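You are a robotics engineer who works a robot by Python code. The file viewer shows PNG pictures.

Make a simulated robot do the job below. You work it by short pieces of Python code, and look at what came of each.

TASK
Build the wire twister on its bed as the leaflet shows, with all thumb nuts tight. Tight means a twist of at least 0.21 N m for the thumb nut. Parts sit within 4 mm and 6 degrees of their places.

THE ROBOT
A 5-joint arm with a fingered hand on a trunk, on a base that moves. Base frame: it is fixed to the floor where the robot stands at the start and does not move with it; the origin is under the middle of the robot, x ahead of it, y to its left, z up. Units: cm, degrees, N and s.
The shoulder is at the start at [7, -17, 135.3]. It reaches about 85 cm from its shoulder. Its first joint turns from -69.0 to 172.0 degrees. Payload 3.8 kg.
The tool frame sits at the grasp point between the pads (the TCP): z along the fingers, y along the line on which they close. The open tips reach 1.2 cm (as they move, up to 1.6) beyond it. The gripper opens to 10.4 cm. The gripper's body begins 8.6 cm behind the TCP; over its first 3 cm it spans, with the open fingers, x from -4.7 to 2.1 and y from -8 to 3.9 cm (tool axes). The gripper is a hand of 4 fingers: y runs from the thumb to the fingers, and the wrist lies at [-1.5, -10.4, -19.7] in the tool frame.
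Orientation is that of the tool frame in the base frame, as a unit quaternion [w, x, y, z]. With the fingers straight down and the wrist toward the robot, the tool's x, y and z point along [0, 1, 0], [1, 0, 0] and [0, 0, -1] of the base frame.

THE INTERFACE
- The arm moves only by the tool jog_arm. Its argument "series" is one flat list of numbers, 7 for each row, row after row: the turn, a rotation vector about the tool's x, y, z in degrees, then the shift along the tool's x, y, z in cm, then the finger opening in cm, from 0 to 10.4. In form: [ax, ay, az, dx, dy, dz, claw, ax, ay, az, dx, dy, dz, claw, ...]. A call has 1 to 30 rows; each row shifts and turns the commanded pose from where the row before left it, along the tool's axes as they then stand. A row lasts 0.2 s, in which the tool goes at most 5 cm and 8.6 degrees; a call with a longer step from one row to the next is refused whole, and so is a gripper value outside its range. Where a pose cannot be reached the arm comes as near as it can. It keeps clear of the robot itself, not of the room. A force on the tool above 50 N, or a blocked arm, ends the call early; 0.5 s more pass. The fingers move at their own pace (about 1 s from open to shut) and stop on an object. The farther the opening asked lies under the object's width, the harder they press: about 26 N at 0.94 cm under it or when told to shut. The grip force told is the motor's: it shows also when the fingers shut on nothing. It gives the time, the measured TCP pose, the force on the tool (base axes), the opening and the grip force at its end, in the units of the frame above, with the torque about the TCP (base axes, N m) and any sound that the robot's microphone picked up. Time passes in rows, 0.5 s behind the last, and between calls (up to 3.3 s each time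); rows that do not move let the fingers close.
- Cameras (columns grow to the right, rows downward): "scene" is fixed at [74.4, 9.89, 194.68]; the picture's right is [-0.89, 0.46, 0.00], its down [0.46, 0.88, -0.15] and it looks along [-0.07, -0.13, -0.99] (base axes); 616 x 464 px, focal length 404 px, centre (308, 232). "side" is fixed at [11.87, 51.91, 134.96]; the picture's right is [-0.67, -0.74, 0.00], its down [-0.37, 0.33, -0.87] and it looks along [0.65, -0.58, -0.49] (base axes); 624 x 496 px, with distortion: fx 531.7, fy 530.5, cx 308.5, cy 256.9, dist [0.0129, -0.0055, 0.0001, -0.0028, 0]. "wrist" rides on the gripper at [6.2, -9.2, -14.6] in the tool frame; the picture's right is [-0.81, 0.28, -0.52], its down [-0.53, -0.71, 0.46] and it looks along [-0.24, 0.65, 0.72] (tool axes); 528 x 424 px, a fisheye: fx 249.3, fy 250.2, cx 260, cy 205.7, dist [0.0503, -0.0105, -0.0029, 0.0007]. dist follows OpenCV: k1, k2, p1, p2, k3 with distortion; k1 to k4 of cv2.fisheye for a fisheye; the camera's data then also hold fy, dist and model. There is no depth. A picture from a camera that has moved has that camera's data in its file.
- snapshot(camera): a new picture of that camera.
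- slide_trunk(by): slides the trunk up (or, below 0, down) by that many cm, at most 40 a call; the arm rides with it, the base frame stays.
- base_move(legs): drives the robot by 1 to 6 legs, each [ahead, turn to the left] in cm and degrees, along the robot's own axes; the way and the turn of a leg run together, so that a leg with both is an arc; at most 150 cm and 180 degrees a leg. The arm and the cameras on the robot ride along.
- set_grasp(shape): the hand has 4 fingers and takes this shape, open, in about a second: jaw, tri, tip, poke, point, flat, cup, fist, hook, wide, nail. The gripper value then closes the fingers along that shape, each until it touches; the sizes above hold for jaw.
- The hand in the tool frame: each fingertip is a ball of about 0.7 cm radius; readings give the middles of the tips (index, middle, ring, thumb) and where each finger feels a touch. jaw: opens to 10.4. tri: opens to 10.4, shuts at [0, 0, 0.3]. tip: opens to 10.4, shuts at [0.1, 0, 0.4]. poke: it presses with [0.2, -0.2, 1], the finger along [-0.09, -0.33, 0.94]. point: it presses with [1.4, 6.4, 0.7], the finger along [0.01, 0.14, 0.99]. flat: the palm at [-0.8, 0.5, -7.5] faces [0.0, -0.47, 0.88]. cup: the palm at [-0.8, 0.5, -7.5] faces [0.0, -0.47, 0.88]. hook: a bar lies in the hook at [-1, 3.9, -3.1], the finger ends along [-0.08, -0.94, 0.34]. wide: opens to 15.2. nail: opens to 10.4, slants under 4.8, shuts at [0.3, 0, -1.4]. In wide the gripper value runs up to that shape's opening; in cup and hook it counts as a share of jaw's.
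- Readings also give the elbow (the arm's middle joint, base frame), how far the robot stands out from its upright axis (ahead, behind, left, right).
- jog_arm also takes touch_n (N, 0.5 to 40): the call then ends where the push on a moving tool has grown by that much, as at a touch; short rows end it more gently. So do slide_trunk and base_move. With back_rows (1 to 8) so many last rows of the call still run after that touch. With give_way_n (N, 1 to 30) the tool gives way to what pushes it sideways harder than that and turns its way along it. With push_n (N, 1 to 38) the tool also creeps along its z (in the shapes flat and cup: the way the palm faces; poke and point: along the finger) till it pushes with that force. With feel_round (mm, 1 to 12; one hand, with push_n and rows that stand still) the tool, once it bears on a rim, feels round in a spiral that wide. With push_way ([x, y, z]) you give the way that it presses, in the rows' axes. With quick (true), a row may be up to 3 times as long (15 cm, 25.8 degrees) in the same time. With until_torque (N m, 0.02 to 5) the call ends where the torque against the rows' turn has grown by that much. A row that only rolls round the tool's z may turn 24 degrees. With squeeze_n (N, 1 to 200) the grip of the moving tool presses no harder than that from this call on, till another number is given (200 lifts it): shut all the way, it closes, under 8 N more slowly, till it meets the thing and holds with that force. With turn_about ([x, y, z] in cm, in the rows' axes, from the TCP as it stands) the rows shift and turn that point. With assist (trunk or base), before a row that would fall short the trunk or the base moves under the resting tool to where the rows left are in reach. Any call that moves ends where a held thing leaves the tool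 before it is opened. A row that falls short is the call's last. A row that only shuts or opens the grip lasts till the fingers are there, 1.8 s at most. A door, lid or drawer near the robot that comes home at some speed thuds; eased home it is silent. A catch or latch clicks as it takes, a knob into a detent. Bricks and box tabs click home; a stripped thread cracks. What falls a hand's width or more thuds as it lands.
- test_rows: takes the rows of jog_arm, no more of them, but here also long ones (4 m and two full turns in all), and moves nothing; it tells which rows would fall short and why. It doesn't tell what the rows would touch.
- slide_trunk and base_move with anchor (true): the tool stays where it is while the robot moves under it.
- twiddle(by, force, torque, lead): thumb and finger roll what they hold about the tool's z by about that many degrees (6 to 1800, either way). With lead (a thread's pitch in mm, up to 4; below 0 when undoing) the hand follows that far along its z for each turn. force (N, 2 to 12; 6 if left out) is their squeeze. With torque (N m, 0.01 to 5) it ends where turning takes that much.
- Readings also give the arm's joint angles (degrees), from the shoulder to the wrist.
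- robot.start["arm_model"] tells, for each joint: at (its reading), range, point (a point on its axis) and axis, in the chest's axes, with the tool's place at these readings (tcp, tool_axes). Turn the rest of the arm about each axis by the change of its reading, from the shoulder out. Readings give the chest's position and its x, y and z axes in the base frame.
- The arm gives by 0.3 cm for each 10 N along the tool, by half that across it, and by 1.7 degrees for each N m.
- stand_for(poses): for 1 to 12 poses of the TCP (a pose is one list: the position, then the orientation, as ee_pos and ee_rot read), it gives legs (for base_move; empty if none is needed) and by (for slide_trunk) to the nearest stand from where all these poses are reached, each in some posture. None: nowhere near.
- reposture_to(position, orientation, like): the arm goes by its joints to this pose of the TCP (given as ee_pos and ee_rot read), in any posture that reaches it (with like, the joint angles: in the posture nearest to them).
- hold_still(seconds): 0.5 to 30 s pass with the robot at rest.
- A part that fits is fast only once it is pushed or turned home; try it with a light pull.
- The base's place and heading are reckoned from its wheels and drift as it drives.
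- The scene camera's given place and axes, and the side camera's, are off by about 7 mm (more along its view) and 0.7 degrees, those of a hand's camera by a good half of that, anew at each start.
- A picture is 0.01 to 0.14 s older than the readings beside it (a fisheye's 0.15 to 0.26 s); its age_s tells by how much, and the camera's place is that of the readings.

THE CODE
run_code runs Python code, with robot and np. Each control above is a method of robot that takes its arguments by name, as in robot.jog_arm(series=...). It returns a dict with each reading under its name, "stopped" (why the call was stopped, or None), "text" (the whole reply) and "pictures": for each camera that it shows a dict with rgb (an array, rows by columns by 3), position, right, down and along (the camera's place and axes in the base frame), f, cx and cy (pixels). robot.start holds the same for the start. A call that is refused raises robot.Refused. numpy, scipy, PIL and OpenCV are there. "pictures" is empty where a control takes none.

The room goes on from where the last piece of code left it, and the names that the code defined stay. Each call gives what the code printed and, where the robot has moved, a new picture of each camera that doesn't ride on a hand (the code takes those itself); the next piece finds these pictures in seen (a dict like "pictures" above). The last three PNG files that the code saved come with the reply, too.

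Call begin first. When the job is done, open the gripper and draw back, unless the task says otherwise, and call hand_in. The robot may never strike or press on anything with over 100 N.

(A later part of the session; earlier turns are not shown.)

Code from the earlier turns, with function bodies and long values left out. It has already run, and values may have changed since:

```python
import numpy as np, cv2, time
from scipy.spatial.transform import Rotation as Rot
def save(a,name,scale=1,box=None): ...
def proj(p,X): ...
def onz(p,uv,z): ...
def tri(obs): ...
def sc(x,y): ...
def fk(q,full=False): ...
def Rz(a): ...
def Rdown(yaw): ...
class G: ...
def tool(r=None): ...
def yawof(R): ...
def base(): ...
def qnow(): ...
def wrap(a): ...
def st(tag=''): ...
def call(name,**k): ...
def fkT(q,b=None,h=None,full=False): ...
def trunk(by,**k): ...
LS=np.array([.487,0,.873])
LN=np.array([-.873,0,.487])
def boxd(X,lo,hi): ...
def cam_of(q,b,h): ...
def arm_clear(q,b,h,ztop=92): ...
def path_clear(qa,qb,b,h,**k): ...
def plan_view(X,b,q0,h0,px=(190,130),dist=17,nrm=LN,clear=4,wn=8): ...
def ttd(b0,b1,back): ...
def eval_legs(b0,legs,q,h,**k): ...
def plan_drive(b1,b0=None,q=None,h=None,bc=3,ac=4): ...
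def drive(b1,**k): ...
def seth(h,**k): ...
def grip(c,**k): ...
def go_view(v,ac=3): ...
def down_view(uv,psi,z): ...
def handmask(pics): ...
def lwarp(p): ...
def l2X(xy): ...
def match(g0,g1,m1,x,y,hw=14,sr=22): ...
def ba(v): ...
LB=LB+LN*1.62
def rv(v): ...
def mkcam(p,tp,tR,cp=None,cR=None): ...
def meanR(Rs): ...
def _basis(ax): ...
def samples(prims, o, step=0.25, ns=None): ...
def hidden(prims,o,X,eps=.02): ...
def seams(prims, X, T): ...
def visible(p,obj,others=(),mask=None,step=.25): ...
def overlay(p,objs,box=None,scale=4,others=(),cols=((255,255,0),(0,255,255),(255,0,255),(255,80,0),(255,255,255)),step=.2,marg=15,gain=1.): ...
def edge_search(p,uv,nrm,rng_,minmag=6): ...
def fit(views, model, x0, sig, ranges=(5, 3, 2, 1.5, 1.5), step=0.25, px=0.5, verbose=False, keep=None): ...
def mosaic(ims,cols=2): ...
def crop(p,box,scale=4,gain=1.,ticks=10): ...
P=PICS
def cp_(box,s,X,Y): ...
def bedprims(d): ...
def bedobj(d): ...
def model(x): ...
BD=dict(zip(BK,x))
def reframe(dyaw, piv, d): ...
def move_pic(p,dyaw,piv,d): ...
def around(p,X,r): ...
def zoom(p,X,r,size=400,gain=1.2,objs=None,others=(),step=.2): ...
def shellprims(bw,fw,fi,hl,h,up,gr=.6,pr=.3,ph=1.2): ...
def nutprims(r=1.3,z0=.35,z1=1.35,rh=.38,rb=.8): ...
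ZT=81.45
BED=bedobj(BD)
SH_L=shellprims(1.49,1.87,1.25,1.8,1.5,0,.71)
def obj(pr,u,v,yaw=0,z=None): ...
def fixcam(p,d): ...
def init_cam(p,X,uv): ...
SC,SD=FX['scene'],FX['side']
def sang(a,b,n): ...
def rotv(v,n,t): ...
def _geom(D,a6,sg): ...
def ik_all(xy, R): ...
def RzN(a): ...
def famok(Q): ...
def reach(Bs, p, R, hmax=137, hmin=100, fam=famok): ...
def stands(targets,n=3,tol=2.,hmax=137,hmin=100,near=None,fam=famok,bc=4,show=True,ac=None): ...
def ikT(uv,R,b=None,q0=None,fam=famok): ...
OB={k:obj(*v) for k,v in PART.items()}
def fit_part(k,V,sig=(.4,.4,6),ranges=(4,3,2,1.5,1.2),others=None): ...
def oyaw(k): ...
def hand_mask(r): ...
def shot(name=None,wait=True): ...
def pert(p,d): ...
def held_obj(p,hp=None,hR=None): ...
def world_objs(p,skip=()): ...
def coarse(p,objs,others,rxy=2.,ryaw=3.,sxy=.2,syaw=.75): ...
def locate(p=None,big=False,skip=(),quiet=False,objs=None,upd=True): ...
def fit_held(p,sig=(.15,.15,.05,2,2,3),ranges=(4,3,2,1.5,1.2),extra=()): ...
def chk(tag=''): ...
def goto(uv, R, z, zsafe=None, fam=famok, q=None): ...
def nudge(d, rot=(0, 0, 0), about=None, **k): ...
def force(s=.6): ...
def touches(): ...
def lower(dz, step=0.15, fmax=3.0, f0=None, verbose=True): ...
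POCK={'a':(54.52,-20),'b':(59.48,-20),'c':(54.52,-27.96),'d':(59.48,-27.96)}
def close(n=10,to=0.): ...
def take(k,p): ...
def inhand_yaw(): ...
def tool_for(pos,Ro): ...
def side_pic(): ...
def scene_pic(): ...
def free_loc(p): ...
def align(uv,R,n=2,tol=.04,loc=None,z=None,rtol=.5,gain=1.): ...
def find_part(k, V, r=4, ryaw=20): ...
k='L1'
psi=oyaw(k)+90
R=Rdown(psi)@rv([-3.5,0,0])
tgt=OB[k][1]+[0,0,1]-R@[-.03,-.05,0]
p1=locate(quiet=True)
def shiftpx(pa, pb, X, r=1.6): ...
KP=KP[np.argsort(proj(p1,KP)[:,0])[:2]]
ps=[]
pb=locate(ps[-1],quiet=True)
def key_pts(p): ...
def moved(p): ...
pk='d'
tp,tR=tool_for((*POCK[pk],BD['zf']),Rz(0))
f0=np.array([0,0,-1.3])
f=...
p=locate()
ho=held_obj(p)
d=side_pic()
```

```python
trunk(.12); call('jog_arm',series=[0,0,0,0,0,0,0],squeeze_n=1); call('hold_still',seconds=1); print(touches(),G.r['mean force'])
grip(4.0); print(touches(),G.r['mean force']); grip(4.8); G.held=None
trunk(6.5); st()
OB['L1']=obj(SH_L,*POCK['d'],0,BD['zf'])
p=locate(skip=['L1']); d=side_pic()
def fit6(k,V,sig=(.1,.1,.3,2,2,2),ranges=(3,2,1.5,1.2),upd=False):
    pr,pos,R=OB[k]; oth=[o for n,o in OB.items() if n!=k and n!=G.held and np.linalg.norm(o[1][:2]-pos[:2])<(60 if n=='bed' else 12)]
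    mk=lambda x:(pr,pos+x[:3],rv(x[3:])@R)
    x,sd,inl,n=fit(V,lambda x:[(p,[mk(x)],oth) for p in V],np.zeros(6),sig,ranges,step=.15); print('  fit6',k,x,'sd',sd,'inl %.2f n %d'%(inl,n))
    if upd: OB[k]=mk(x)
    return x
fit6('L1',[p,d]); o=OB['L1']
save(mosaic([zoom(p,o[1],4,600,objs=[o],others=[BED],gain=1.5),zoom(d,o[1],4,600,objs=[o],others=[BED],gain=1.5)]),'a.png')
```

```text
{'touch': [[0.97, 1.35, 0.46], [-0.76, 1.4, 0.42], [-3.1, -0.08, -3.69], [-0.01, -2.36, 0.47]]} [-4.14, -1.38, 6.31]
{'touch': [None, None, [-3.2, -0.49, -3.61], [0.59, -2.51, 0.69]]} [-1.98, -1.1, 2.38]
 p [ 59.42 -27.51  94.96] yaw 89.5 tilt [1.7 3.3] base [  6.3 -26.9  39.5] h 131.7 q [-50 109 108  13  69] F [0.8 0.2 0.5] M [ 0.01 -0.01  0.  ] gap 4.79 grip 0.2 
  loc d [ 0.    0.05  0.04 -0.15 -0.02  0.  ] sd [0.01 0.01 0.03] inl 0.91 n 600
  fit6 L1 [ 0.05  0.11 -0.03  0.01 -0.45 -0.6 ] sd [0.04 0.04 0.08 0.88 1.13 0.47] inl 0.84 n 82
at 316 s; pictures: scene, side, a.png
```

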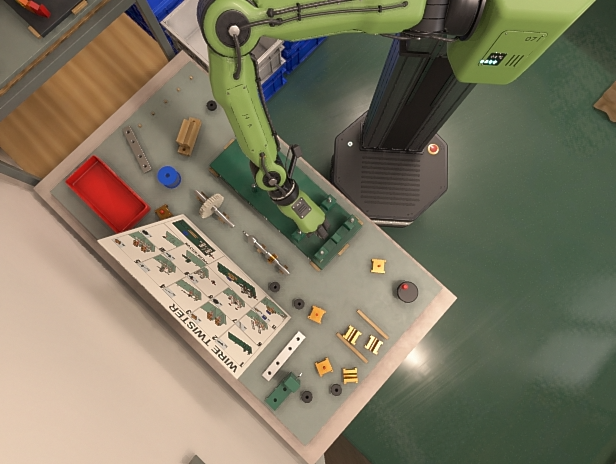

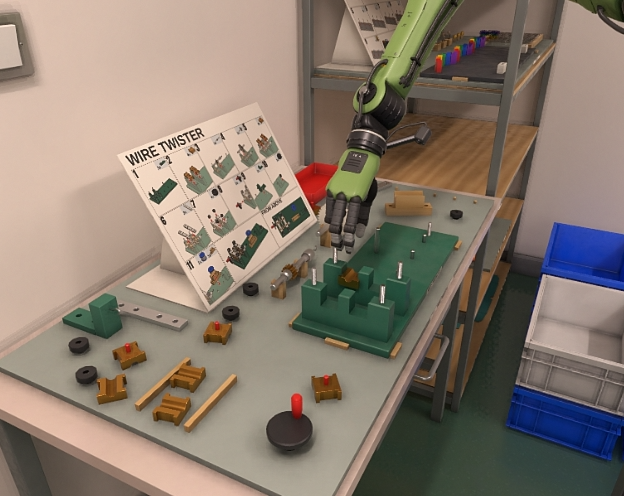

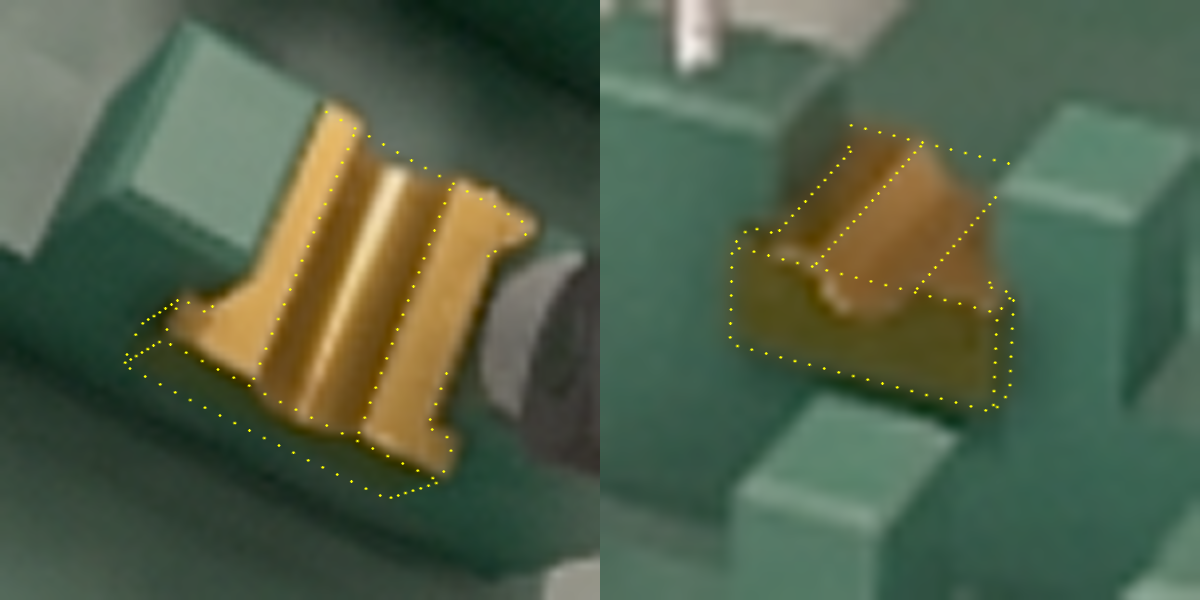

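```python
def strapprims(hl=7.4,hw=1.2,h=.8,a=2.48,b=5.75,r1=.42,r2=.42): return [('b',(-hl,-hw,0),(hl,hw,h))]+[('o',(s*x,0,h+.001),(s*x,0,h+1),r) for s in(-1,1) for x,r in((a,r1),(b,r2))]
def tailprims(x0=-4.2,x1=-1.6,x2=5.6,hw=1.85,hb=1.2,ht=6.,d=3.68,r=.45): return [('b',(x0,-hw,0),(x1,hw,ht)),('b',(x1,-hw,0),(x2,hw,hb))]+[('o',(x,0,hb+.001),(x,0,hb+1),r) for x in (0,d)]
def crankprims(rh=1.2,z0=1.8,z1=2.7,R=2.85,e=1.7,r=.65,z2=5.8): return [('c',(0,0,0),(0,0,z0),rh),('c',(0,0,z0),(0,0,z1),R),('c',(e,0,z1),(e,0,z2),r)]
def spoolprims(R=2.6,t=.35,h=4.,r=2.2,rh=.5): return [('c',(0,0,0),(0,0,t),R),('c',(0,0,t),(0,0,h-t),r),('c',(0,0,h-t),(0,0,h),R),('o',(0,0,h+.001),(0,0,h+1),rh)]
def guideprims(hl=5.5,hw=1.6,h=2.,ul=3.5,uw=1.2,uh=4.2,r=.45): return [('b',(-hl,-hw,0),(hl,hw,h)),('b',(-ul,-uw,h),(ul,uw,uh))]+[('o',(s*4.285,0,h+.001),(s*4.285,0,h+1),r) for s in(-1,1)]
def spinprims(r=.5,a=5.9,rc=.85,c=2.1,rp=1.4,w=.7,b0=-6.2,b1=-8.5,rk=1.): return [('c',(0,b0,0),(0,a,0),r),('c',(0,-c,0),(0,c,0),rc),('c',(0,-w,0),(0,w,0),rp),('c',(0,b1,0),(0,b0,0),rk)]
def gearprims(r=.5,a=8.3,b=-6.,rc=.85,c=2.1,rp=3.9,w=.6): return [('c',(0,b,0),(0,a,0),r),('c',(0,-c,0),(0,c,0),rc),('c',(0,-w,0),(0,w,0),rp)]
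OB['S1']=obj(strapprims(),88.9,-9.0,1.5); OB['S2']=obj(strapprims(),75.9,-79.6,72.5); OB['T']=obj(tailprims(),94.8,-3.2,0); OB['C']=obj(crankprims(),53.9,3.9,-105); OB['SP']=obj(spoolprims(),75.4,-66,0); OB['GU']=obj(guideprims(),63,-71,28)
OB['SH1']=obj(spinprims(),72.3,-29,0,84.6); OB['SH2']=obj(gearprims(),73,-51.2,0,86.3)
print(tri([(P['B5'],(77,149)),(P['B7'],(174.5,247))]),tri([(P['B5'],(153,203)),(P['B7'],(247,312))]))
ims=[]
for k,r,vs in (('S1',9,[SC,SD,P['B7'],P['B1']]),('T',7,[SC,SD,P['B7'],P['o1']]),('C',5,[SC,SD,P['B1'],P['B2']])):
    ims+=[zoom(c,OB[k][1]+[0,0,2],r,370,objs=[OB[k]],step=.35) for c in vs]
save(mosaic(ims,4),'a.png'); ims=[]
for k,r,vs in (('SP',5,[SC,SD,P['o1'],P['B4']]),('GU',7,[SC,SD,P['B5'],P['B6']]),('SH2',9,[SC,SD,P['o1'],P['B7']]),('SH1',10,[SC,SD,P['B5'],P['B3']])):
    ims+=[zoom(c,OB[k][1]+[0,0,1],r,370,objs=[OB[k]],step=.35) for c in vs]
save(mosaic(ims,4),'b.png')
```

```text
(array([ 72.34, -22.92,  84.46]), [0.0, 0.0]) (array([ 72.29, -35.42,  84.33]), [1.4, 1.3])
at 316 s; pictures: a.png, b.png
```

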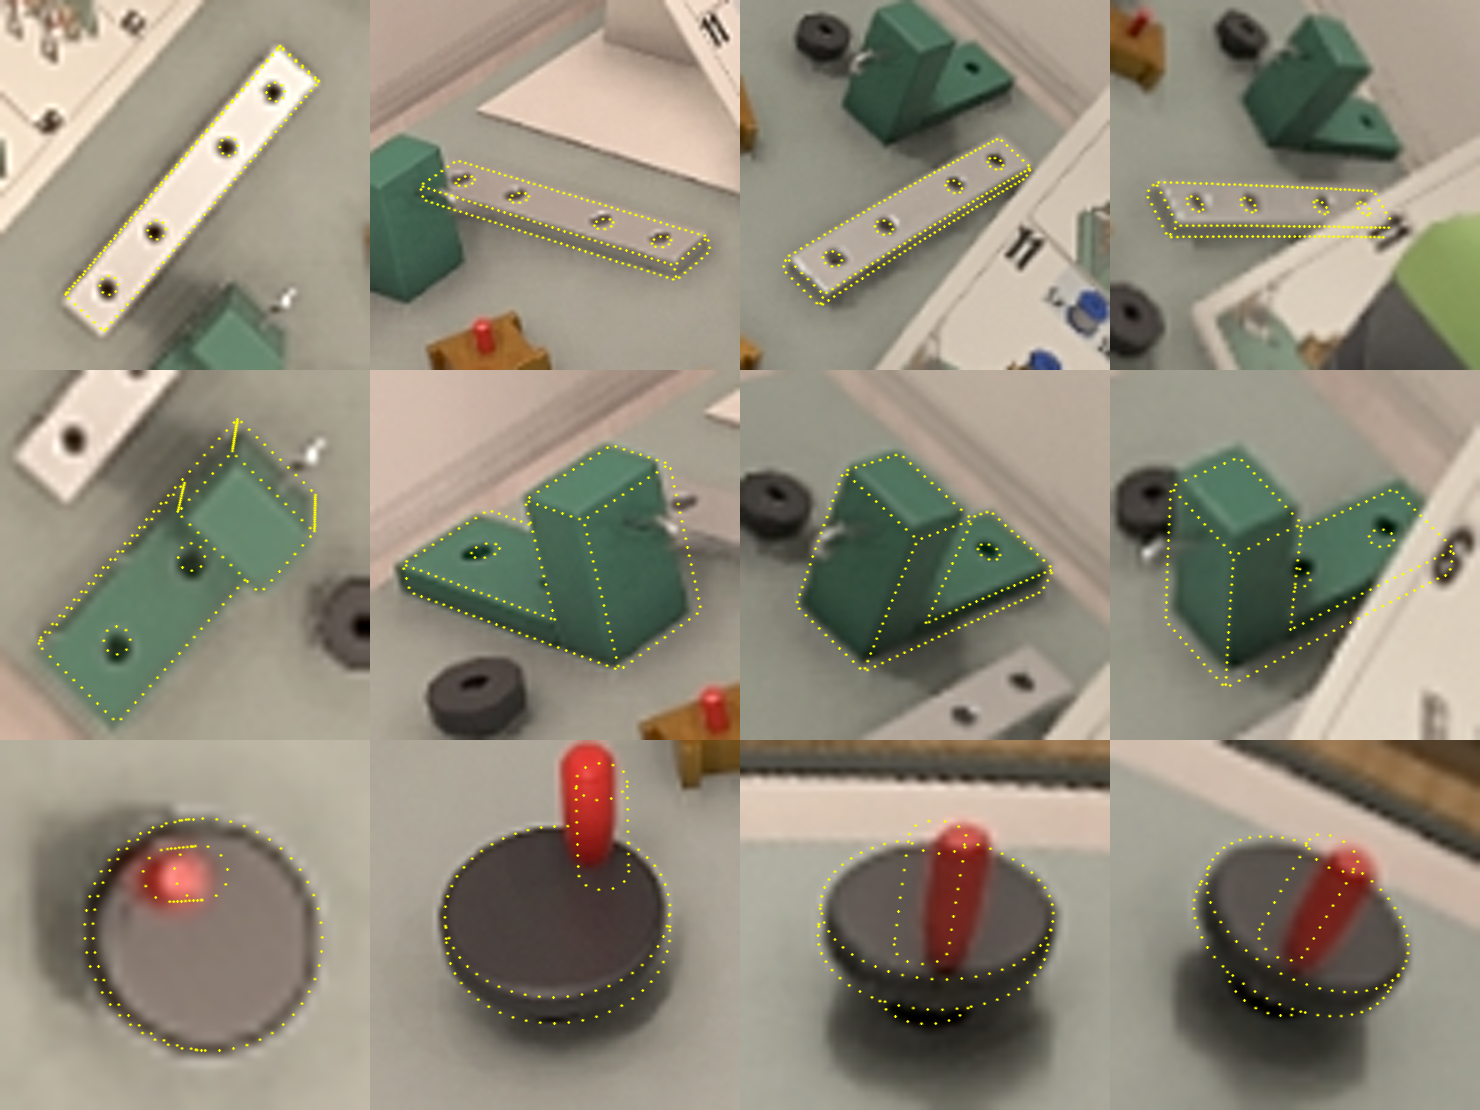

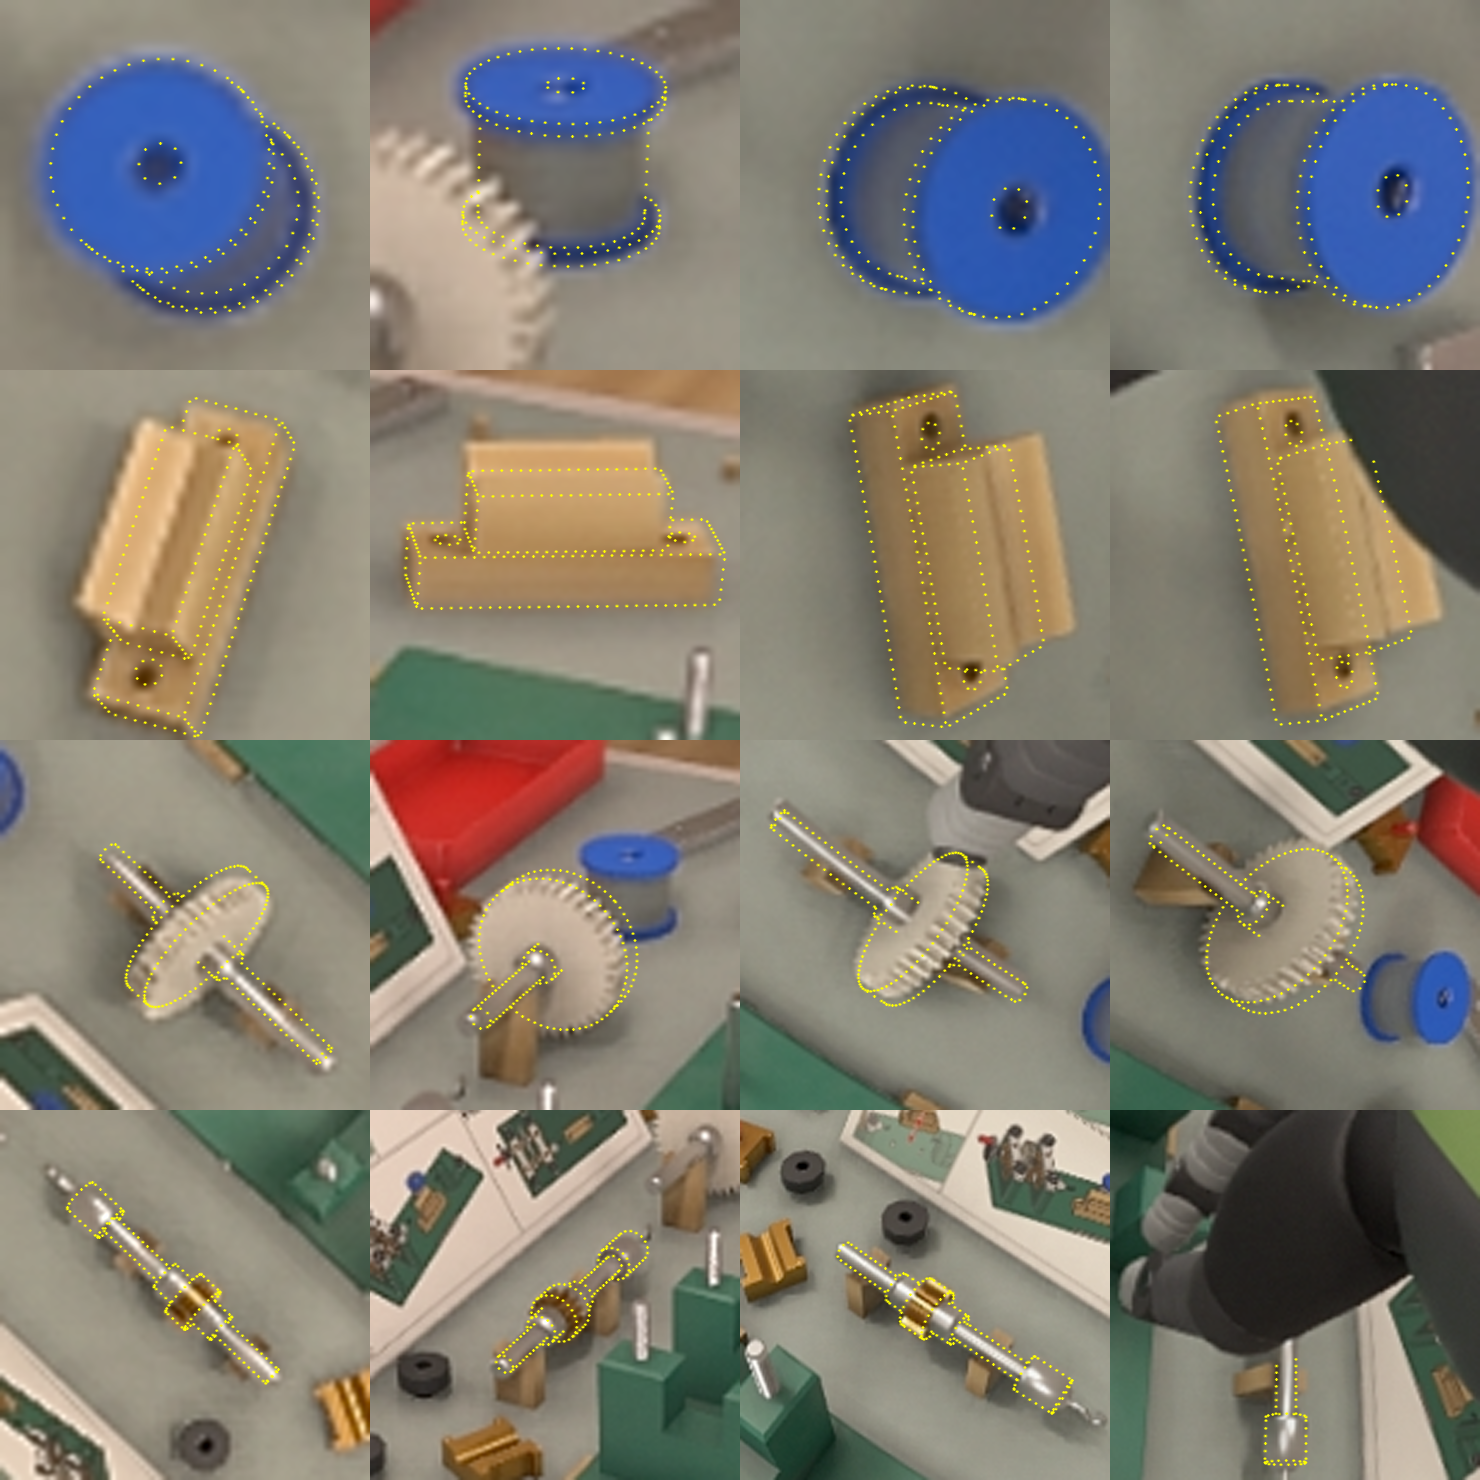

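```python
import inspect
DIM={}
def fit_dims(k,fn,V,sig=.15,psig=(.3,.3,.001,3),ranges=(4,3,2,1.5,1.2),init=None,keep=None):
    ps=inspect.signature(fn).parameters; names=list(ps); d0=[(init or {}).get(n,DIM.get(fn.__name__,{}).get(n,ps[n].default)) for n in names]
    pr,pos,R=OB[k]; oth=[o for n,o in OB.items() if n!=k and n!=G.held and np.linalg.norm(o[1][:2]-pos[:2])<(60 if n=='bed' else 18)]
    mk=lambda x:(fn(*x[4:]),pos+x[:3],Rz(x[3])@R)
    x,sd,inl,n=fit(V,lambda x:[(p,[mk(x)],oth) for p in V],np.r_[0,0,0,0,d0],np.r_[psig,np.broadcast_to(sig,len(d0))],ranges,step=.2,keep=keep)
    OB[k]=mk(x); DIM[fn.__name__]=dict(zip(names,x[4:])); print(k,OB[k][1],'yaw %.1f inl %.2f'%(oyaw(k),inl),{a:round(float(b),2) for a,b in zip(names,x[4:])})
fit_dims('S1',strapprims,[SC,SD,P['B7'],P['B0']],.08); OB['S2']=(OB['S1'][0],)+OB['S2'][1:]; find_part('S2',[SC],r=1.5,ryaw=4)
fit_dims('T',tailprims,[SC,SD,P['B7'],P['B0'],P['B1']],.15)
OB['C']=obj(crankprims(),53.9,3.9,-85); fit_dims('C',crankprims,[SC,SD,P['B1'],P['B2'],P['B3'],P['B0']],.15,psig=(.2,.2,.001,6),init=dict(R=2.75,z2=6.))
fit_dims('SP',spoolprims,[SC,SD,P['o1'],P['B4'],P['B5']],.12,psig=(.3,.3,.001,.001))
fit_dims('GU',guideprims,[SC,SD,P['B5'],P['B6']],.1,init=dict(hl=5.35,uh=4.4),keep=lambda io,K,X:K[:,0]!=1)
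fit_dims('SH1',spinprims,[SC,SD,P['B5'],P['B6'],P['B7'],P['B2'],P['o1']],.1,psig=(.2,.2,.2,1))
OB['SH2']=obj(gearprims(),73.2,-51.2,0,86.4); fit_dims('SH2',gearprims,[SC,SD,P['o1'],P['B7'],P['B1']],.1,psig=(.2,.2,.2,1),init=dict(rc=.8,c=2.))
sp=scene_pic(); sd_=side_pic(); print(fit_part('N2',[sd_,G.last],(.3,.3,.01)))
ims=[]
for k,r,vs in (('C',5,[SD,P['B1']]),('GU',7,[SD,P['B5']]),('SH2',9,[P['o1'],P['B7']]),('SH1',9,[P['B5'],P['B7']])):
    ims+=[zoom(c,OB[k][1]+[0,0,1],r,400,objs=[OB[k]],step=.35) for c in vs]
save(mosaic(ims,4),'a.png')
```

```text
S1 [89.04 -8.99 81.45] yaw 2.4 inl 0.99 {'hl': 7.46, 'hw': 1.2, 'h': 0.92, 'a': 2.49, 'b': 5.77, 'r1': 0.38, 'r2': 0.39}
  found S2 [ 76.55 -79.73  81.45] yaw 71.4 inl 0.87 n 78
T [94.97 -2.98 81.45] yaw -0.1 inl 0.97 {'x0': -4.19, 'x1': -1.82, 'x2': 5.71, 'hw': 1.71, 'hb': 1.12, 'ht': 6.22, 'd': 3.73, 'r': 0.41}
C [54.02  3.91 81.45] yaw -90.0 inl 0.83 {'rh': 1.33, 'z0': 1.85, 'z1': 2.62, 'R': 2.83, 'e': 1.88, 'r': 0.6, 'z2': 6.06}
SP [ 75.53 -66.01  81.45] yaw -0.0 inl 0.87 {'R': 2.65, 't': 0.26, 'h': 4.0, 'r': 2.64, 'rh': 0.52}
GU [ 63.3  -71.01  81.45] yaw 27.4 inl 0.90 {'hl': 5.46, 'hw': 1.57, 'h': 1.92, 'ul': 3.5, 'uw': 1.2, 'uh': 4.4, 'r': 0.42}
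SH1 [ 72.28 -29.04  84.66] yaw -0.3 inl 0.80 {'r': 0.21, 'a': 6.05, 'rc': 0.94, 'c': 1.82, 'rp': 1.16, 'w': 0.69, 'b0': -6.27, 'b1': -8.75, 'rk': 1.02}
SH2 [ 73.27 -50.8   86.25] yaw 0.9 inl 0.81 {'r': 0.14, 'a': 8.31, 'b': -6.0, 'rc': 0.9, 'c': 1.91, 'rp': 3.87, 'w': 0.6}
(array([-0.01,  0.03,  0.  ]), array([0.04, 0.04, 0.01]), 0.9248977064053414, 38.26454481524132)
at 316 s; pictures: a.png
```

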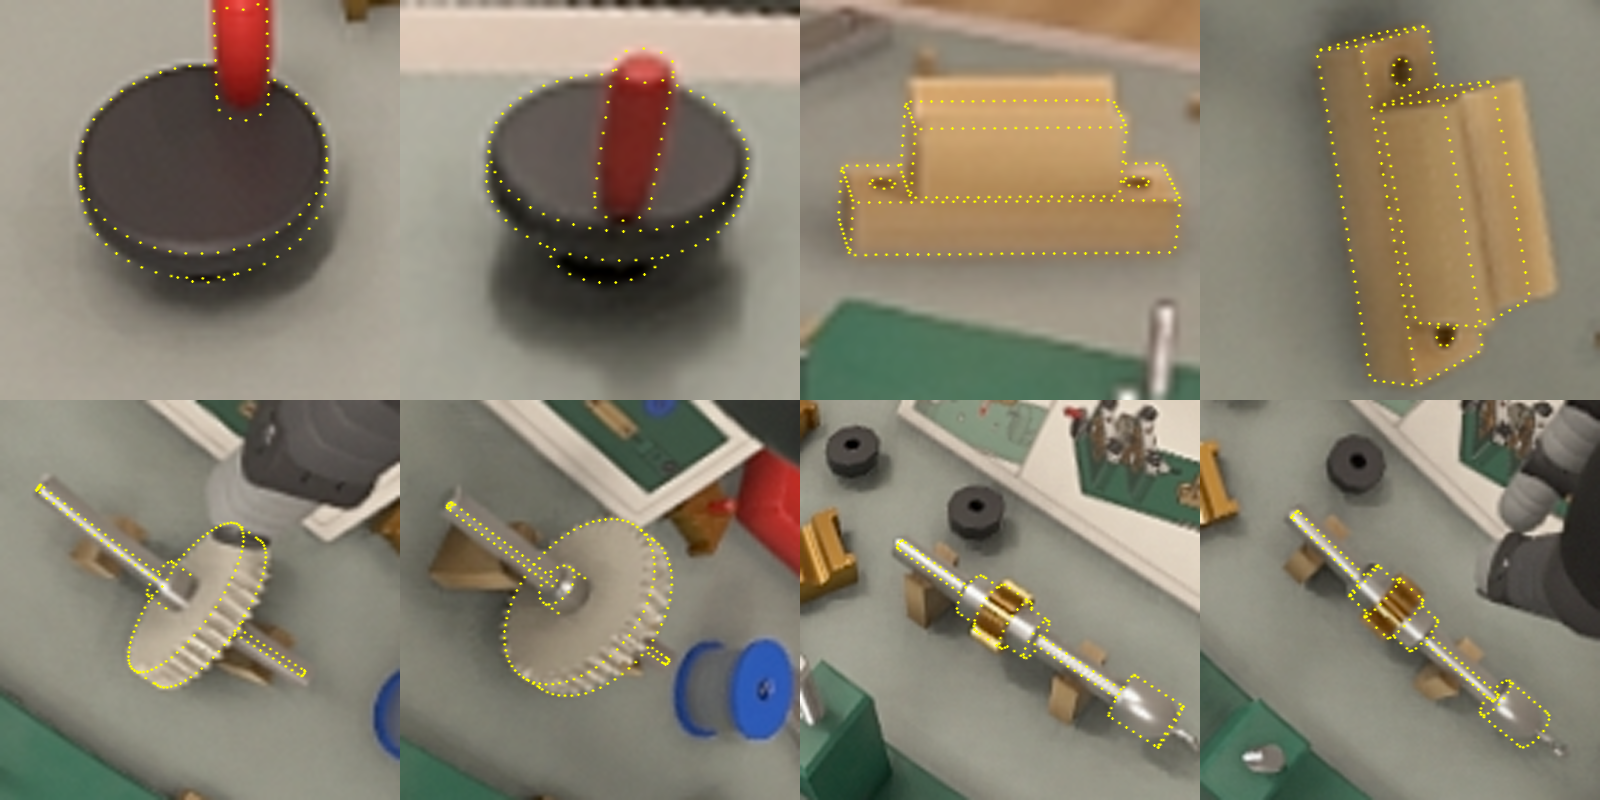

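```python
OB['SH1']=obj(spinprims(c=1.95,rc=.85,a=6.05,b0=-6.27,b1=-8.75),72.3,-29.04,0,84.55); OB['SH2']=obj(gearprims(c=1.95),73.25,-50.8,0,86.3); OB['SP']=(spoolprims(2.65,.3,4.,2.25,.52),)+OB['SP'][1:]
OB['tray']=obj([('b',(-5.6,-11.5,0),(5.6,11.5,4))],90.5,-74.5)
lib11=r'''
NOLOC={'SH1','SH2','GU','tray','SP'}
def world_objs(p,skip=()):
    return [o for n,o in OB.items() if n!=G.held and n not in skip and n not in NOLOC and (n=='bed' or np.linalg.norm(o[1][:2]-p['position'][:2])<42)]
def prim_dist(ob,X):
    pr,pos,R=ob; Y=(X-pos)@R; d=np.full(len(X),99.)
    for q in pr:
        if q[0]=='b': d=np.minimum(d,boxd(Y,q[1],q[2]))
        elif q[0]=='c':
            p0,p1=np.array(q[1],float),np.array(q[2],float); L=np.linalg.norm(p1-p0); a=(p1-p0)/L; t=(Y-p0)@a; r=np.linalg.norm(Y-p0-np.outer(t,a),axis=1)-q[3]; e=np.maximum(-t,t-L)
            d=np.minimum(d,np.hypot(np.maximum(r,0),np.maximum(e,0))+np.minimum(np.maximum(r,e),0))
    return d
def hand_spheres(shape,g):
    y=g/2+.72; S=[]
    def chain(P):
        for a,b in zip(P[:-1],P[1:]): S.extend(np.linspace(a,b,5))
    xs={'tip':[.03],'tri':[.82,-.88],'jaw':[.6,-1.1,-2.75]}[shape]
    for i,x in enumerate(xs):
        z=.08 if i==2 else .4; chain([np.array([x,y,z,.74]),np.array([x,y+.85,z-1.5,.8]),np.array([x,y+1.6,z-3.9,.9]),np.array([x,max(3.2,y*.5+1.8),-8.5,1.1])])
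    chain([np.array([0,-y-.06,.3,.8]),np.array([0,-y-.8,-1.6,.9]),np.array([0,-y*.75-2.1,-5.2,1.2]),np.array([0,-3.3,-9.5,1.8])])
    if shape=='tip': chain([np.array([-.9,-.4,-4.7,.75]),np.array([-.9,.6,-3.2,.85]),np.array([-.9,3.2,-3.6,.9])])
    if shape!='jaw': chain([np.array([-2.5,-.65,-5.5,.75]),np.array([-2.7,.2,-4.3,.85]),np.array([-2.9,2.8,-4.4,.9])])
    chain([np.array([-3,0,-9.5,2.]),np.array([.5,0,-9.5,2.])]); chain([np.array([-1,0,-10,3.]),np.array([-1.5,-10.4,-19.7,4.5])]); chain([np.array([6.2,-9.2,-14.6,2.3]),np.array([6.8,-10.5,-16.5,2.3])])
    return np.array(S)
def hand_clear(tp,tR,shape,g,skip=(),show=True):
    S=hand_spheres(shape,g); X=S[:,:3]@tR.T+tp; out={n:float((prim_dist(o,X)-S[:,3]).min()) for n,o in OB.items() if n not in skip and n!=G.held}
    d=X-LB; out['leaf']=float((boxd(np.c_[d@LS,d[:,1],d@LN],(0,-43,-.5),(30.8,0,0))-S[:,3]).min()); out['leafstand']=float((boxd(X,(82,-57,70),(101,-14,82))-S[:,3]).min())
    o=sorted(out.items(),key=lambda a:a[1])
    if show: print('  clear',[(a,round(b,2)) for a,b in o[:3]])
    return o[0][1]
'''
open('lib11.py','w').write(lib11); exec(lib11)
print(LB, 'leaflet bottom corners',onz(SC,[sc(812,860),sc(490,551)],ZT+.3), tri([(SC,sc(655,1046)),(SD,(117.5,153.5))]),tri([(SC,sc(232,630)),(SD,(257,102))]))
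for k,psi,shp,g in (('L4',-43.9,'tri',4.6),('L4',-43.9,'jaw',4.6),('L4',46.1,'tip',4.4),('L3',101.2,'tip',4.2),('L3',-78.8,'tip',4.2),('L3',11.2,'tri',4.3),('L2',98.7,'tip',4.2),('L2',-81.3,'tip',4.2)):
    R=Rdown(psi); tp=OB[k][1]+[0,0,1.15]; print(k,psi,shp); hand_clear(tp,R,shp,g,[k]); stands([(tp,R)],2)
```

```text
[ 79.89 -14.6   80.59] leaflet bottom corners [[ 80.39 -14.68  81.75]
 [ 80.29 -56.36  81.75]] (array([ 95.05, -14.4 , 108.05]), [0.3, 0.4]) (array([ 95.32, -56.38, 107.73]), [0.2, 0.2])
L4 -43.9 tri
  clear [('U2', 0.28), ('N3', 0.43), ('R1', 2.27)]
stand [11. -9. 70.] margin 12.0 clear 9.9 of 331 [([17, 38, 54, -82, 99], 135)]
stand [ 8.  9. 50.] margin 12.0 clear 9.3 of 331 [([17, 39, 69, -84, 83], 129)]
L4 -43.9 jaw
  clear [('U2', 0.2), ('N3', 0.64), ('R1', 2.27)]
stand [11. -9. 70.] margin 12.0 clear 9.9 of 331 [([17, 38, 54, -82, 99], 135)]
stand [ 8.  9. 50.] margin 12.0 clear 9.3 of 331 [([17, 39, 69, -84, 83], 129)]
L4 46.1 tip
  clear [('N3', 1.75), ('R1', 2.13), ('L2', 3.7)]
stand [ 5.  6. 40.] margin 12.0 clear 12.8 of 1188 [([-50, 132, 74, 21, 127], 105)]
stand [ 5. 18. 40.] margin 12.0 clear 13.2 of 1188 [([-51, 116, 68, 26, 111], 111)]
L3 101.2 tip
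  clear [('L2', 0.29), ('R2', 2.27), ('R1', 2.77)]
stand [  8. -27.  70.] margin 12.0 clear 17.1 of 732 [([-45, 123, 75, 37, 99], 106)]
stand [ 14. -18.  60.] margin 12.0 clear 9.9 of 732 [([-44, 124, 97, 22, 93], 110)]
L3 -78.8 tip
  clear [('L2', 0.2), ('R2', 2.25), ('R1', 2.78)]
stand [ 2. 27. 40.] margin 12.0 clear 16.8 of 211 [([18, 38, 54, -86, 102], 134)]
stand [ 2. 15. 50.] margin 11.6 clear 15.0 of 211 [([19, 36, 52, -89, 111], 135)]
L3 11.2 tri
  clear [('R2', -0.38), ('R1', 0.11), ('L2', 2.82)]
stand [  5. -27.  70.] margin 12.0 clear 20.1 of 1473 [([21, 31, 65, -64, 53], 131)]
stand [ 11. -18.  60.] margin 12.0 clear 12.7 of 1473 [([10, 28, 98, -83, 50], 125)]
L2 98.7 tip
  clear [('L3', 0.23), ('R1', 0.85), ('R2', 4.22)]
stand [ 11. -24.  60.] margin 12.0 clear 12.9 of 674 [([-43, 125, 86, 31, 96], 107)]
stand [  8. -12.  50.] margin 12.0 clear 12.2 of 674 [([-43, 125, 82, 41, 88], 105)]
L2 -81.3 tip
  clear [('L3', 0.33), ('R1', 0.87), ('R2', 4.2)]
stand [ 5. 21. 40.] margin 12.0 clear 13.3 of 167 [([18, 38, 54, -87, 105], 134)]
stand [11. 30. 30.] margin 12.0 clear 9.8 of 167 [([10, 37, 66, -87, 101], 135)]
at 316 s; pictures: none, as the robot has not moved
```

```python
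RT=lambda psi:Rdown(psi)@rv([-3.5,0,0])
tL2=(OB['L2'][1]+[0,0,1.15],Rdown(98.7)); tL3=(OB['L3'][1]+[0,0,1.15],Rdown(101.2)); tL4=(OB['L4'][1]+[0,0,1.15],Rdown(46.1))
tp_=[((*POCK[c],87.5),RT(90)) for c in 'abc']
for spot in ((65,-9),(68,-9)):
  for pp in (110,125):
    mid=[((*spot,82.6),Rdown(pp)),((*spot,82.6),RT(pp-90))]
    print(spot,pp,'L2+mid+pockets'); stands([tL2]+mid+tp_[:2],1,tol=1.5)
    print('   L2 L3 L4 mid'); stands([tL2,tL3,tL4]+mid,1,tol=1.5)
```

```text
(65, -9) 110 L2+mid+pockets
stand [ 17. -42.  80.] margin 12.0 clear 9.8 of 22 [([-48, 119, 83, 20, 105], 112), ([-52, 104, 100, 8, 80], 122), ([-8, 39, 115, -90, 72], 124), ([-53, 65, 121, -24, 57], 134), ([-53, 68, 111, -14, 61], 136)]
   L2 L3 L4 mid
stand [11. -9. 50.] margin 6.1 clear 8.8 of 28 [([-48, 118, 89, 32, 80], 113), ([-41, 128, 94, 33, 89], 106), ([-55, 135, 88, -1, 138], 112), ([-60, 105, 93, 30, 54], 124), ([-54, 93, 125, -54, 116], 123)]
(65, -9) 125 L2+mid+pockets
stand [ 17. -42.  80.] margin 12.0 clear 9.8 of 26 [([-48, 119, 83, 20, 105], 112), ([-53, 108, 94, 22, 71], 121), ([-14, 36, 105, -66, 62], 132), ([-53, 65, 121, -24, 57], 134), ([-53, 68, 111, -14, 61], 136)]
   L2 L3 L4 mid
stand [  5. -15.  60.] margin 4.7 clear 17.4 of 18 [([-49, 114, 72, 42, 84], 111), ([-45, 122, 76, 42, 91], 106), ([-61, 129, 69, 10, 141], 112), ([-61, 106, 75, 49, 50], 122), ([-50, 83, 107, -33, 102], 127)]
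(68, -9) 110 L2+mid+pockets
stand [ 17. -42.  80.] margin 12.0 clear 9.8 of 28 [([-48, 119, 83, 20, 105], 112), ([-52, 104, 94, 15, 80], 121), ([-9, 39, 106, -80, 72], 128), ([-53, 65, 121, -24, 57], 134), ([-53, 68, 111, -14, 61], 136)]
   L2 L3 L4 mid
stand [11. -9. 50.] margin 7.4 clear 8.8 of 52 [([-48, 118, 89, 32, 80], 113), ([-41, 128, 94, 33, 89], 106), ([-55, 135, 88, -1, 138], 112), ([-59, 107, 87, 36, 56], 123), ([-56, 99, 120, -49, 123], 124)]
(68, -9) 125 L2+mid+pockets
stand [ 17. -42.  80.] margin 12.0 clear 9.8 of 19 [([-48, 119, 83, 20, 105], 112), ([-53, 108, 88, 28, 71], 120), ([-11, 35, 93, -56, 60], 136), ([-53, 65, 121, -24, 57], 134), ([-53, 68, 111, -14, 61], 136)]
   L2 L3 L4 mid
stand [  5. -15.  60.] margin 5.4 clear 17.4 of 29 [([-49, 114, 72, 42, 84], 111), ([-45, 122, 76, 42, 91], 106), ([-61, 129, 69, 10, 141], 112), ([-60, 108, 69, 56, 52], 119), ([-52, 88, 102, -28, 107], 126)]
at 316 s; pictures: none, as the robot has not moved
```

```python
def shape(s,g):
    if G.r['shape']!=s: call('set_grasp',shape=s)
    grip(g)
def travel(b,q=None,z=104):
    # lift, drive, and find myself again
    if tool()[0][2]<z: seth(min(148.6,G.r['chest position'][2]+z-tool()[0][2]))
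    if q is not None:
        pq,Rq=fkT(np.array(q,float)); goto(pq,Rq,min(z,148.6+fk(q)[0][2]),zsafe=min(97,z),q=np.array(q,float))
    legs=drive(b); chk('drive'); print('  drove to',base().round(1))
def part_view(k,r=1.0,ryaw=4):
    p=locate(quiet=True,skip=[k]); find_part(k,[p],r,ryaw); return p
def approach(k,fR,off,zh=5.5,tol=.06,big=False,zsafe=95,ryaw=4):
    # off: where the part's origin is to lie in the tool frame
    tg=lambda:(OB[k][1]-fR()@np.array(off,float),fR())
    tp,R=tg(); goto(tp,R,max(zsafe,tp[2]+zh),zsafe=zsafe)
    p=locate(big=big,quiet=not big); p=align(tg,None,1,tol=.25,rtol=1.5)
    trunk(tg()[0][2]+zh-p['tool'][0][2]); chk(); part_view(k,ryaw=ryaw); p=align(tg,None,5,tol=tol)
    return p,tg()
def descend(p,z,slow=.6,fmax=2.,step=.15):
    d=p['tool'][0][2]-z
    if d>slow: trunk(-(d-slow),touch_n=4); chk('descend')
    return lower(min(d,slow),step,fmax,f0=G.f0 if G.held else np.zeros(3))
G.f0=np.zeros(3)
shape('tip',4.2); travel([11,-9,50])
k='L2'; p,(tp,R)=approach(k,lambda:Rdown(oyaw(k)+180),(0,-.03,1.2),big=True); st()
hand_clear(tp,R,'tip',4.2,[k])
save(zoom(p,OB[k][1],7,600,objs=[OB[n] for n in ('L2','L3','R1')]),'a.png')
```

```text
drove to [11.6 -9.  49.4]
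  loc d [-0.51  0.17 -0.03  0.02  0.03  0.31] sd [0.01 0.02 0.02] inl 0.90 n 920
  align (0.53 -0.24) (-0.00 0.06) rot [ 0.08 -0.09  0.06] z 94.98 inl 0.90
  found L2 [72.64  0.66 81.45] yaw -81.0 inl 0.94 n 125
  align (-0.01 -0.05) rot [-0.03 -0.23  0.31] z 88.14 inl 0.90
 p [72.66  0.72 88.08] yaw 98.7 tilt [-0.1  0. ] base [11.  -9.4 49.8] h 118.2 q [-47 120  89  32  81] F [0.2 0.5 0.8] M [0.   0.03 0.  ] gap 4.3 grip 0.1 {'mean force': [-0.59, 0.34, -0.26]}
  clear [('L3', 0.19), ('R1', 0.83), ('R2', 4.22)]
at 333 s; pictures: scene, side, a.png
```

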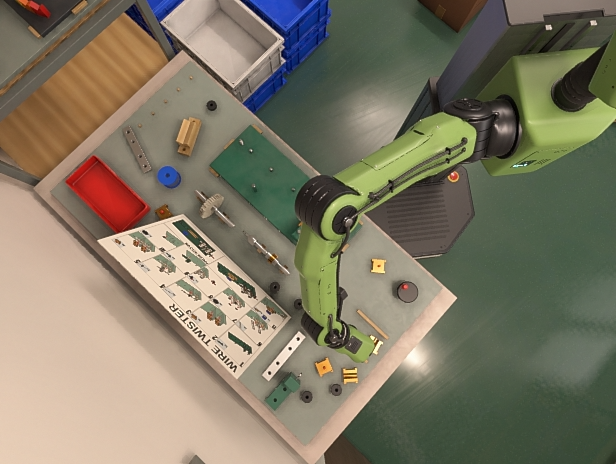

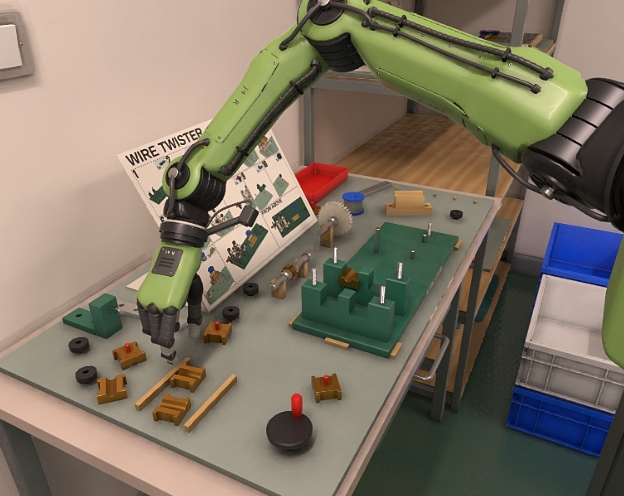

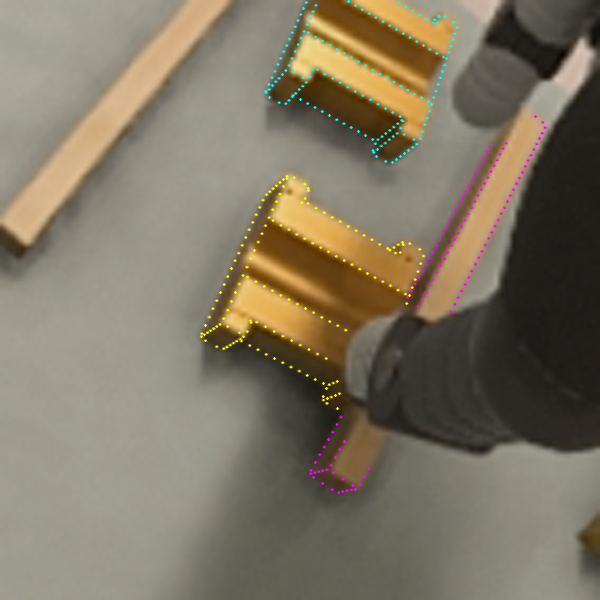

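```python
def grab(k,p,z,n=10,to=0.,hsig=(.15,.15,.02,.05,.05,3),touch=False):
    if touch: d,f=descend(p,z-.5,1.0,1.3,.1)
    else:
        d,f=descend(p,z)
        if f[2]>2: st('early contact'); raise RuntimeError('early contact')
    if 'touch' in touches(): print('  touch before closing',G.r['touch'])
    p=locate(quiet=True,skip=[k]); close(n,to); take(k,p); p1=locate(quiet=True); fit_held(p1,hsig); G.ref=p1; print('  in hand',G.hp,inhand_rot()); return p1
def inhand_rot():
    a=Rot.from_matrix(np.diag([-1,1,-1])@G.hR).as_euler('xyz',degrees=True); return a.round(1)
def lift(dz=3.):
    trunk(.8); G.f0=force(.6); trunk(dz-.8); print('  lifted, load',G.f0.round(1),'gap',G.r['finger_gap'],touches())
def release(g,up=5.):
    k=G.held; p=locate(quiet=True); OB[k]=held_obj(p)
    call('jog_arm',series=[0,0,0,0,0,0,G.claw],squeeze_n=3); grip(g); G.held=None; G.f0=np.zeros(3)
    if 'touch' in touches(): print('  touch after opening',G.r['touch'])
    trunk(1.); trunk(up-1); return k
def put(uv,psi,g,zsafe=90):
    k=G.held; R=Rdown(psi); z=ZT+G.hp[2]; goto(uv,R,z+2,zsafe=zsafe); p=locate(quiet=True); hand_clear(np.r_[p['tool'][0][:2],z],R,G.r['shape'],g)
    d,f=descend(p,z-.4,.9,1.5,.12); release(g); OB[k]=obj(OB[k][0],OB[k][1][0],OB[k][1][1],oyaw(k)); print('  left at',OB[k][1],'%.1f'%oyaw(k)); return part_view(k,r=3.5,ryaw=8)
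grip(3.9); p=locate(quiet=True)
p1=grab(k,p,ZT+1.2,8); lift(6)
p=put((67,-9),112,4.4)
save(mosaic([zoom(p1,p1['tool'][0],5,450),zoom(p,OB[k][1],5,450,objs=[OB[k]])]),'a.png')
```

```text
lower 0.15:0.2 0.30:0.1 0.45:0.3 0.60:0.1 f [-0.  -0.   0.1] z 82.49
  closed gap 2.69 grip 7.6 F [-0. -0.  0.] {'touch': [[0.15, 1.49, 0.37], None, None, [-0.03, -1.57, 0.24]]} [[0.05, 2.0, 0.42], [-0.91, -0.47, -5.77], [-2.53, -0.55, -6.5], [0.0, -1.95, 0.31]]
  held d [ 0.    0.01 -0.    0.    0.   -0.62] sd [0.01 0.02 0.02 0.05 0.05 0.28] inl 0.90 n 97
  in hand [0.   0.   1.23] [  0.1   0.1 -89. ]
  lifted, load [-0.2  0.4 -1.6] gap 2.68 {'touch': [[0.1, 1.59, 0.41], None, None, [0.02, -1.48, 0.32]]}
  clear [('R2', 2.65), ('bed', 2.86), ('U1', 4.42)]
  lower 0.12:0.8 0.24:0.0 0.36:0.7 0.48:0.4 0.60:1.5 f [-0.4 -0.8  1.5] z 82.55
  left at [67.04 -9.22 81.45] -67.1
  found L2 [67.04 -9.2  81.45] yaw -67.9 inl 0.94 n 118
at 365 s; pictures: scene, side, a.png
```

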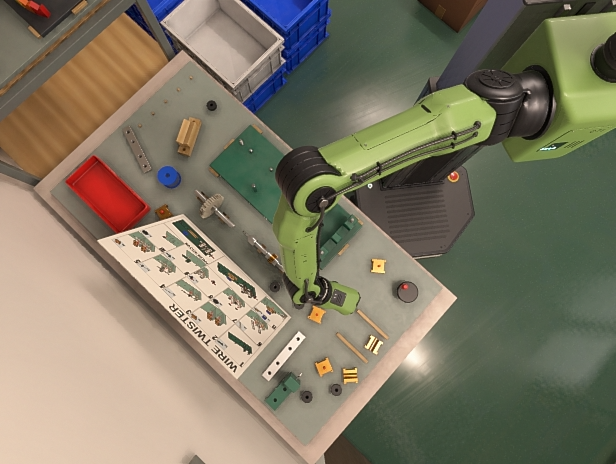

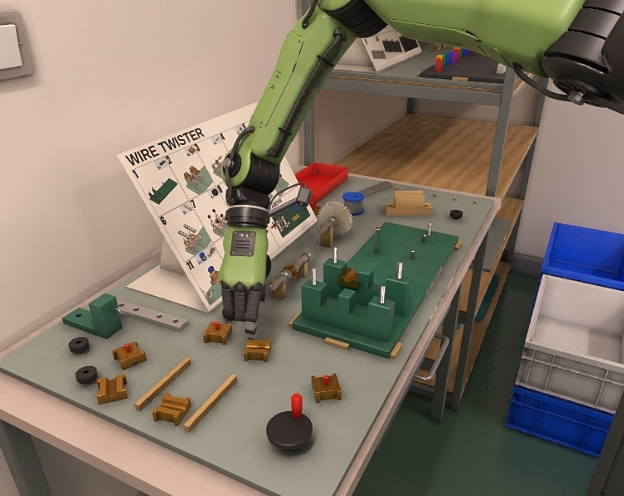

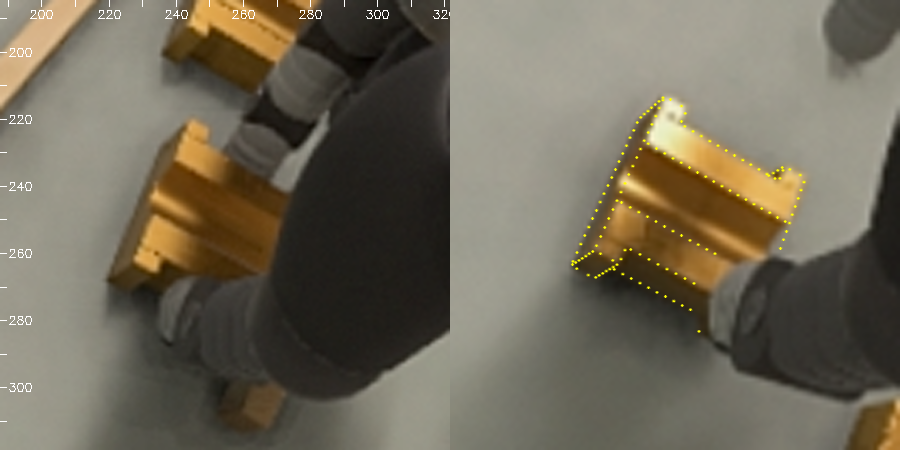

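```python
def grab_shell(k,shp='tri',psi0=None,g=4.8,tilt=-3.5,touch=True,big=False):
    shape(shp,g); psi0=yawof(tool()[1]) if psi0 is None else psi0
    def fR():
        a=oyaw(k)+90; a=psi0+(a-psi0+90)%180-90; return Rdown(a)@rv([tilt,0,0])
    x={'tri':-.03,'jaw':-.25}[shp]
    p,(tp,R)=approach(k,fR,(x,-.1,1.17),zh=4.5,zsafe=90 if not big else 95,big=big)
    if hand_clear(tp,R,shp,g,[k])<.1: raise RuntimeError('no room')
    p1=grab(k,p,tp[2],10,0. if shp=='tri' else 2.8,touch=touch); lift(3); return p1
def sym_target(pos,yaw,psi,sym=180):
    best=None
    for a in np.arange(0,360,sym):
        tp,tR=tool_for(pos,Rz(yaw+a)); e=abs(wrap(yawof(tR)-psi))
        if best is None or e<best[0]: best=(e,tp,tR)
    return best[1],best[2]
def show_held(p,r=4,size=500,extra=()):
    ho=held_obj(p); d=side_pic(); save(mosaic([zoom(c,ho[1]+[0,0,.7],r,size,objs=[ho,BED]+[OB[e] for e in extra],gain=1.4) for c in (p,d)]),'a.png')
def over_pocket(pk,zfloor,b=None):
    if b is not None: travel(b)
    elif tool()[0][2]<96: trunk(96-tool()[0][2])
    tp,tR=sym_target((*POCK[pk],zfloor),0,90); goto(tp,tR,95.5,zsafe=95.5)
    if b is not None: locate(big=True)
    p=align(tp,tR,2,tol=.2,rtol=1.); zh=tp[2]+BD['ztop']+.5-zfloor
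    trunk(zh-p['tool'][0][2]); p=locate(quiet=True); fit_held(p,(.05,.05,.03,.5,.5,1.),ranges=(2,1.5,1.2)); tp,tR=sym_target((*POCK[pk],zfloor),0,90)
    p=align(tp,tR,8,tol=.04,z=zh,gain=.8); print('  gap',G.r['finger_gap'],G.r.get('touch'),'t',G.r['time_s']); return p,tp
trunk(3); p1=grab_shell('L2','tri',22); print(G.r['time_s'])
p,tp=over_pocket('c',BD['zf'],[5,-27,40]); show_held(p)
```

```text
align (-0.12 -0.01) rot [-0.15  0.31  0.18] z 89.95 inl 0.91
  found L2 [67.05 -9.2  81.45] yaw -68.2 inl 0.96 n 126
  align (-0.08 0.02) (-0.02 -0.01) rot [ 0.12 -0.12 -0.15] z 87.11 inl 0.91
  clear [('U1', 1.25), ('R2', 4.58), ('bed', 4.81)]
  lower 0.10:0.3 0.20:0.2 0.30:-0.1 0.40:-0.1 0.50:0.3 0.60:1.7 f [-0.6 -0.2  1.7] z 82.58
  touch before closing [None, None, None, [0.37, -3.55, 1.17]]
  closed gap 3.05 grip 9.8 F [-1.1 -0.   1.7] {'touch': [[0.82, 1.47, 0.47], [-0.83, 1.47, 0.31], None, [0.08, -2.17, 0.47]]} [[0.8, 1.97, 0.45], [-0.91, 2.15, 0.27], [-2.51, -0.5, -6.48], [-0.04, -2.63, 0.33]]
  held d [-0.07 -0.25 -0.   -0.    0.   -0.5 ] sd [0.01 0.02 0.02 0.05 0.05 0.41] inl 0.75 n 57
  in hand [-0.08 -0.35  1.12] [-3.  -0.1  0.3]
  lifted, load [-0.1 -0.1 -1.6] gap 3.01 {'touch': [[0.93, 1.44, 0.39], [-0.86, 1.6, 0.37], None, [-0.08, -1.98, 0.35]]}
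393.5
  drove to [  4.8 -27.4  40.4]
  loc d [ 0.18  0.01 -0.04 -0.13 -0.03 -0.13] sd [0.01 0.01 0.03] inl 0.84 n 619
  align (-0.22 -0.03) (-0.01 -0.04) rot [0.13 0.27 0.19] z 95.52 inl 0.86
  held d [ 0.04 -0.02  0.01 -0.02 -0.3  -0.16] sd [0.01 0.02 0.03 0.41 0.41 0.38] inl 0.91 n 76
  align (0.02 -0.00) (0.03 0.05) (-0.01 -0.05) (-0.03 0.00) rot [-0.04 -0.1   0.09] z 90.88 inl 0.86
  gap 2.81 [[0.8, 1.49, 0.34], [-0.91, 1.56, 0.4], None, [0.03, -2.0, 0.29]] t 413.5
at 414 s; pictures: scene, side, a.png
```

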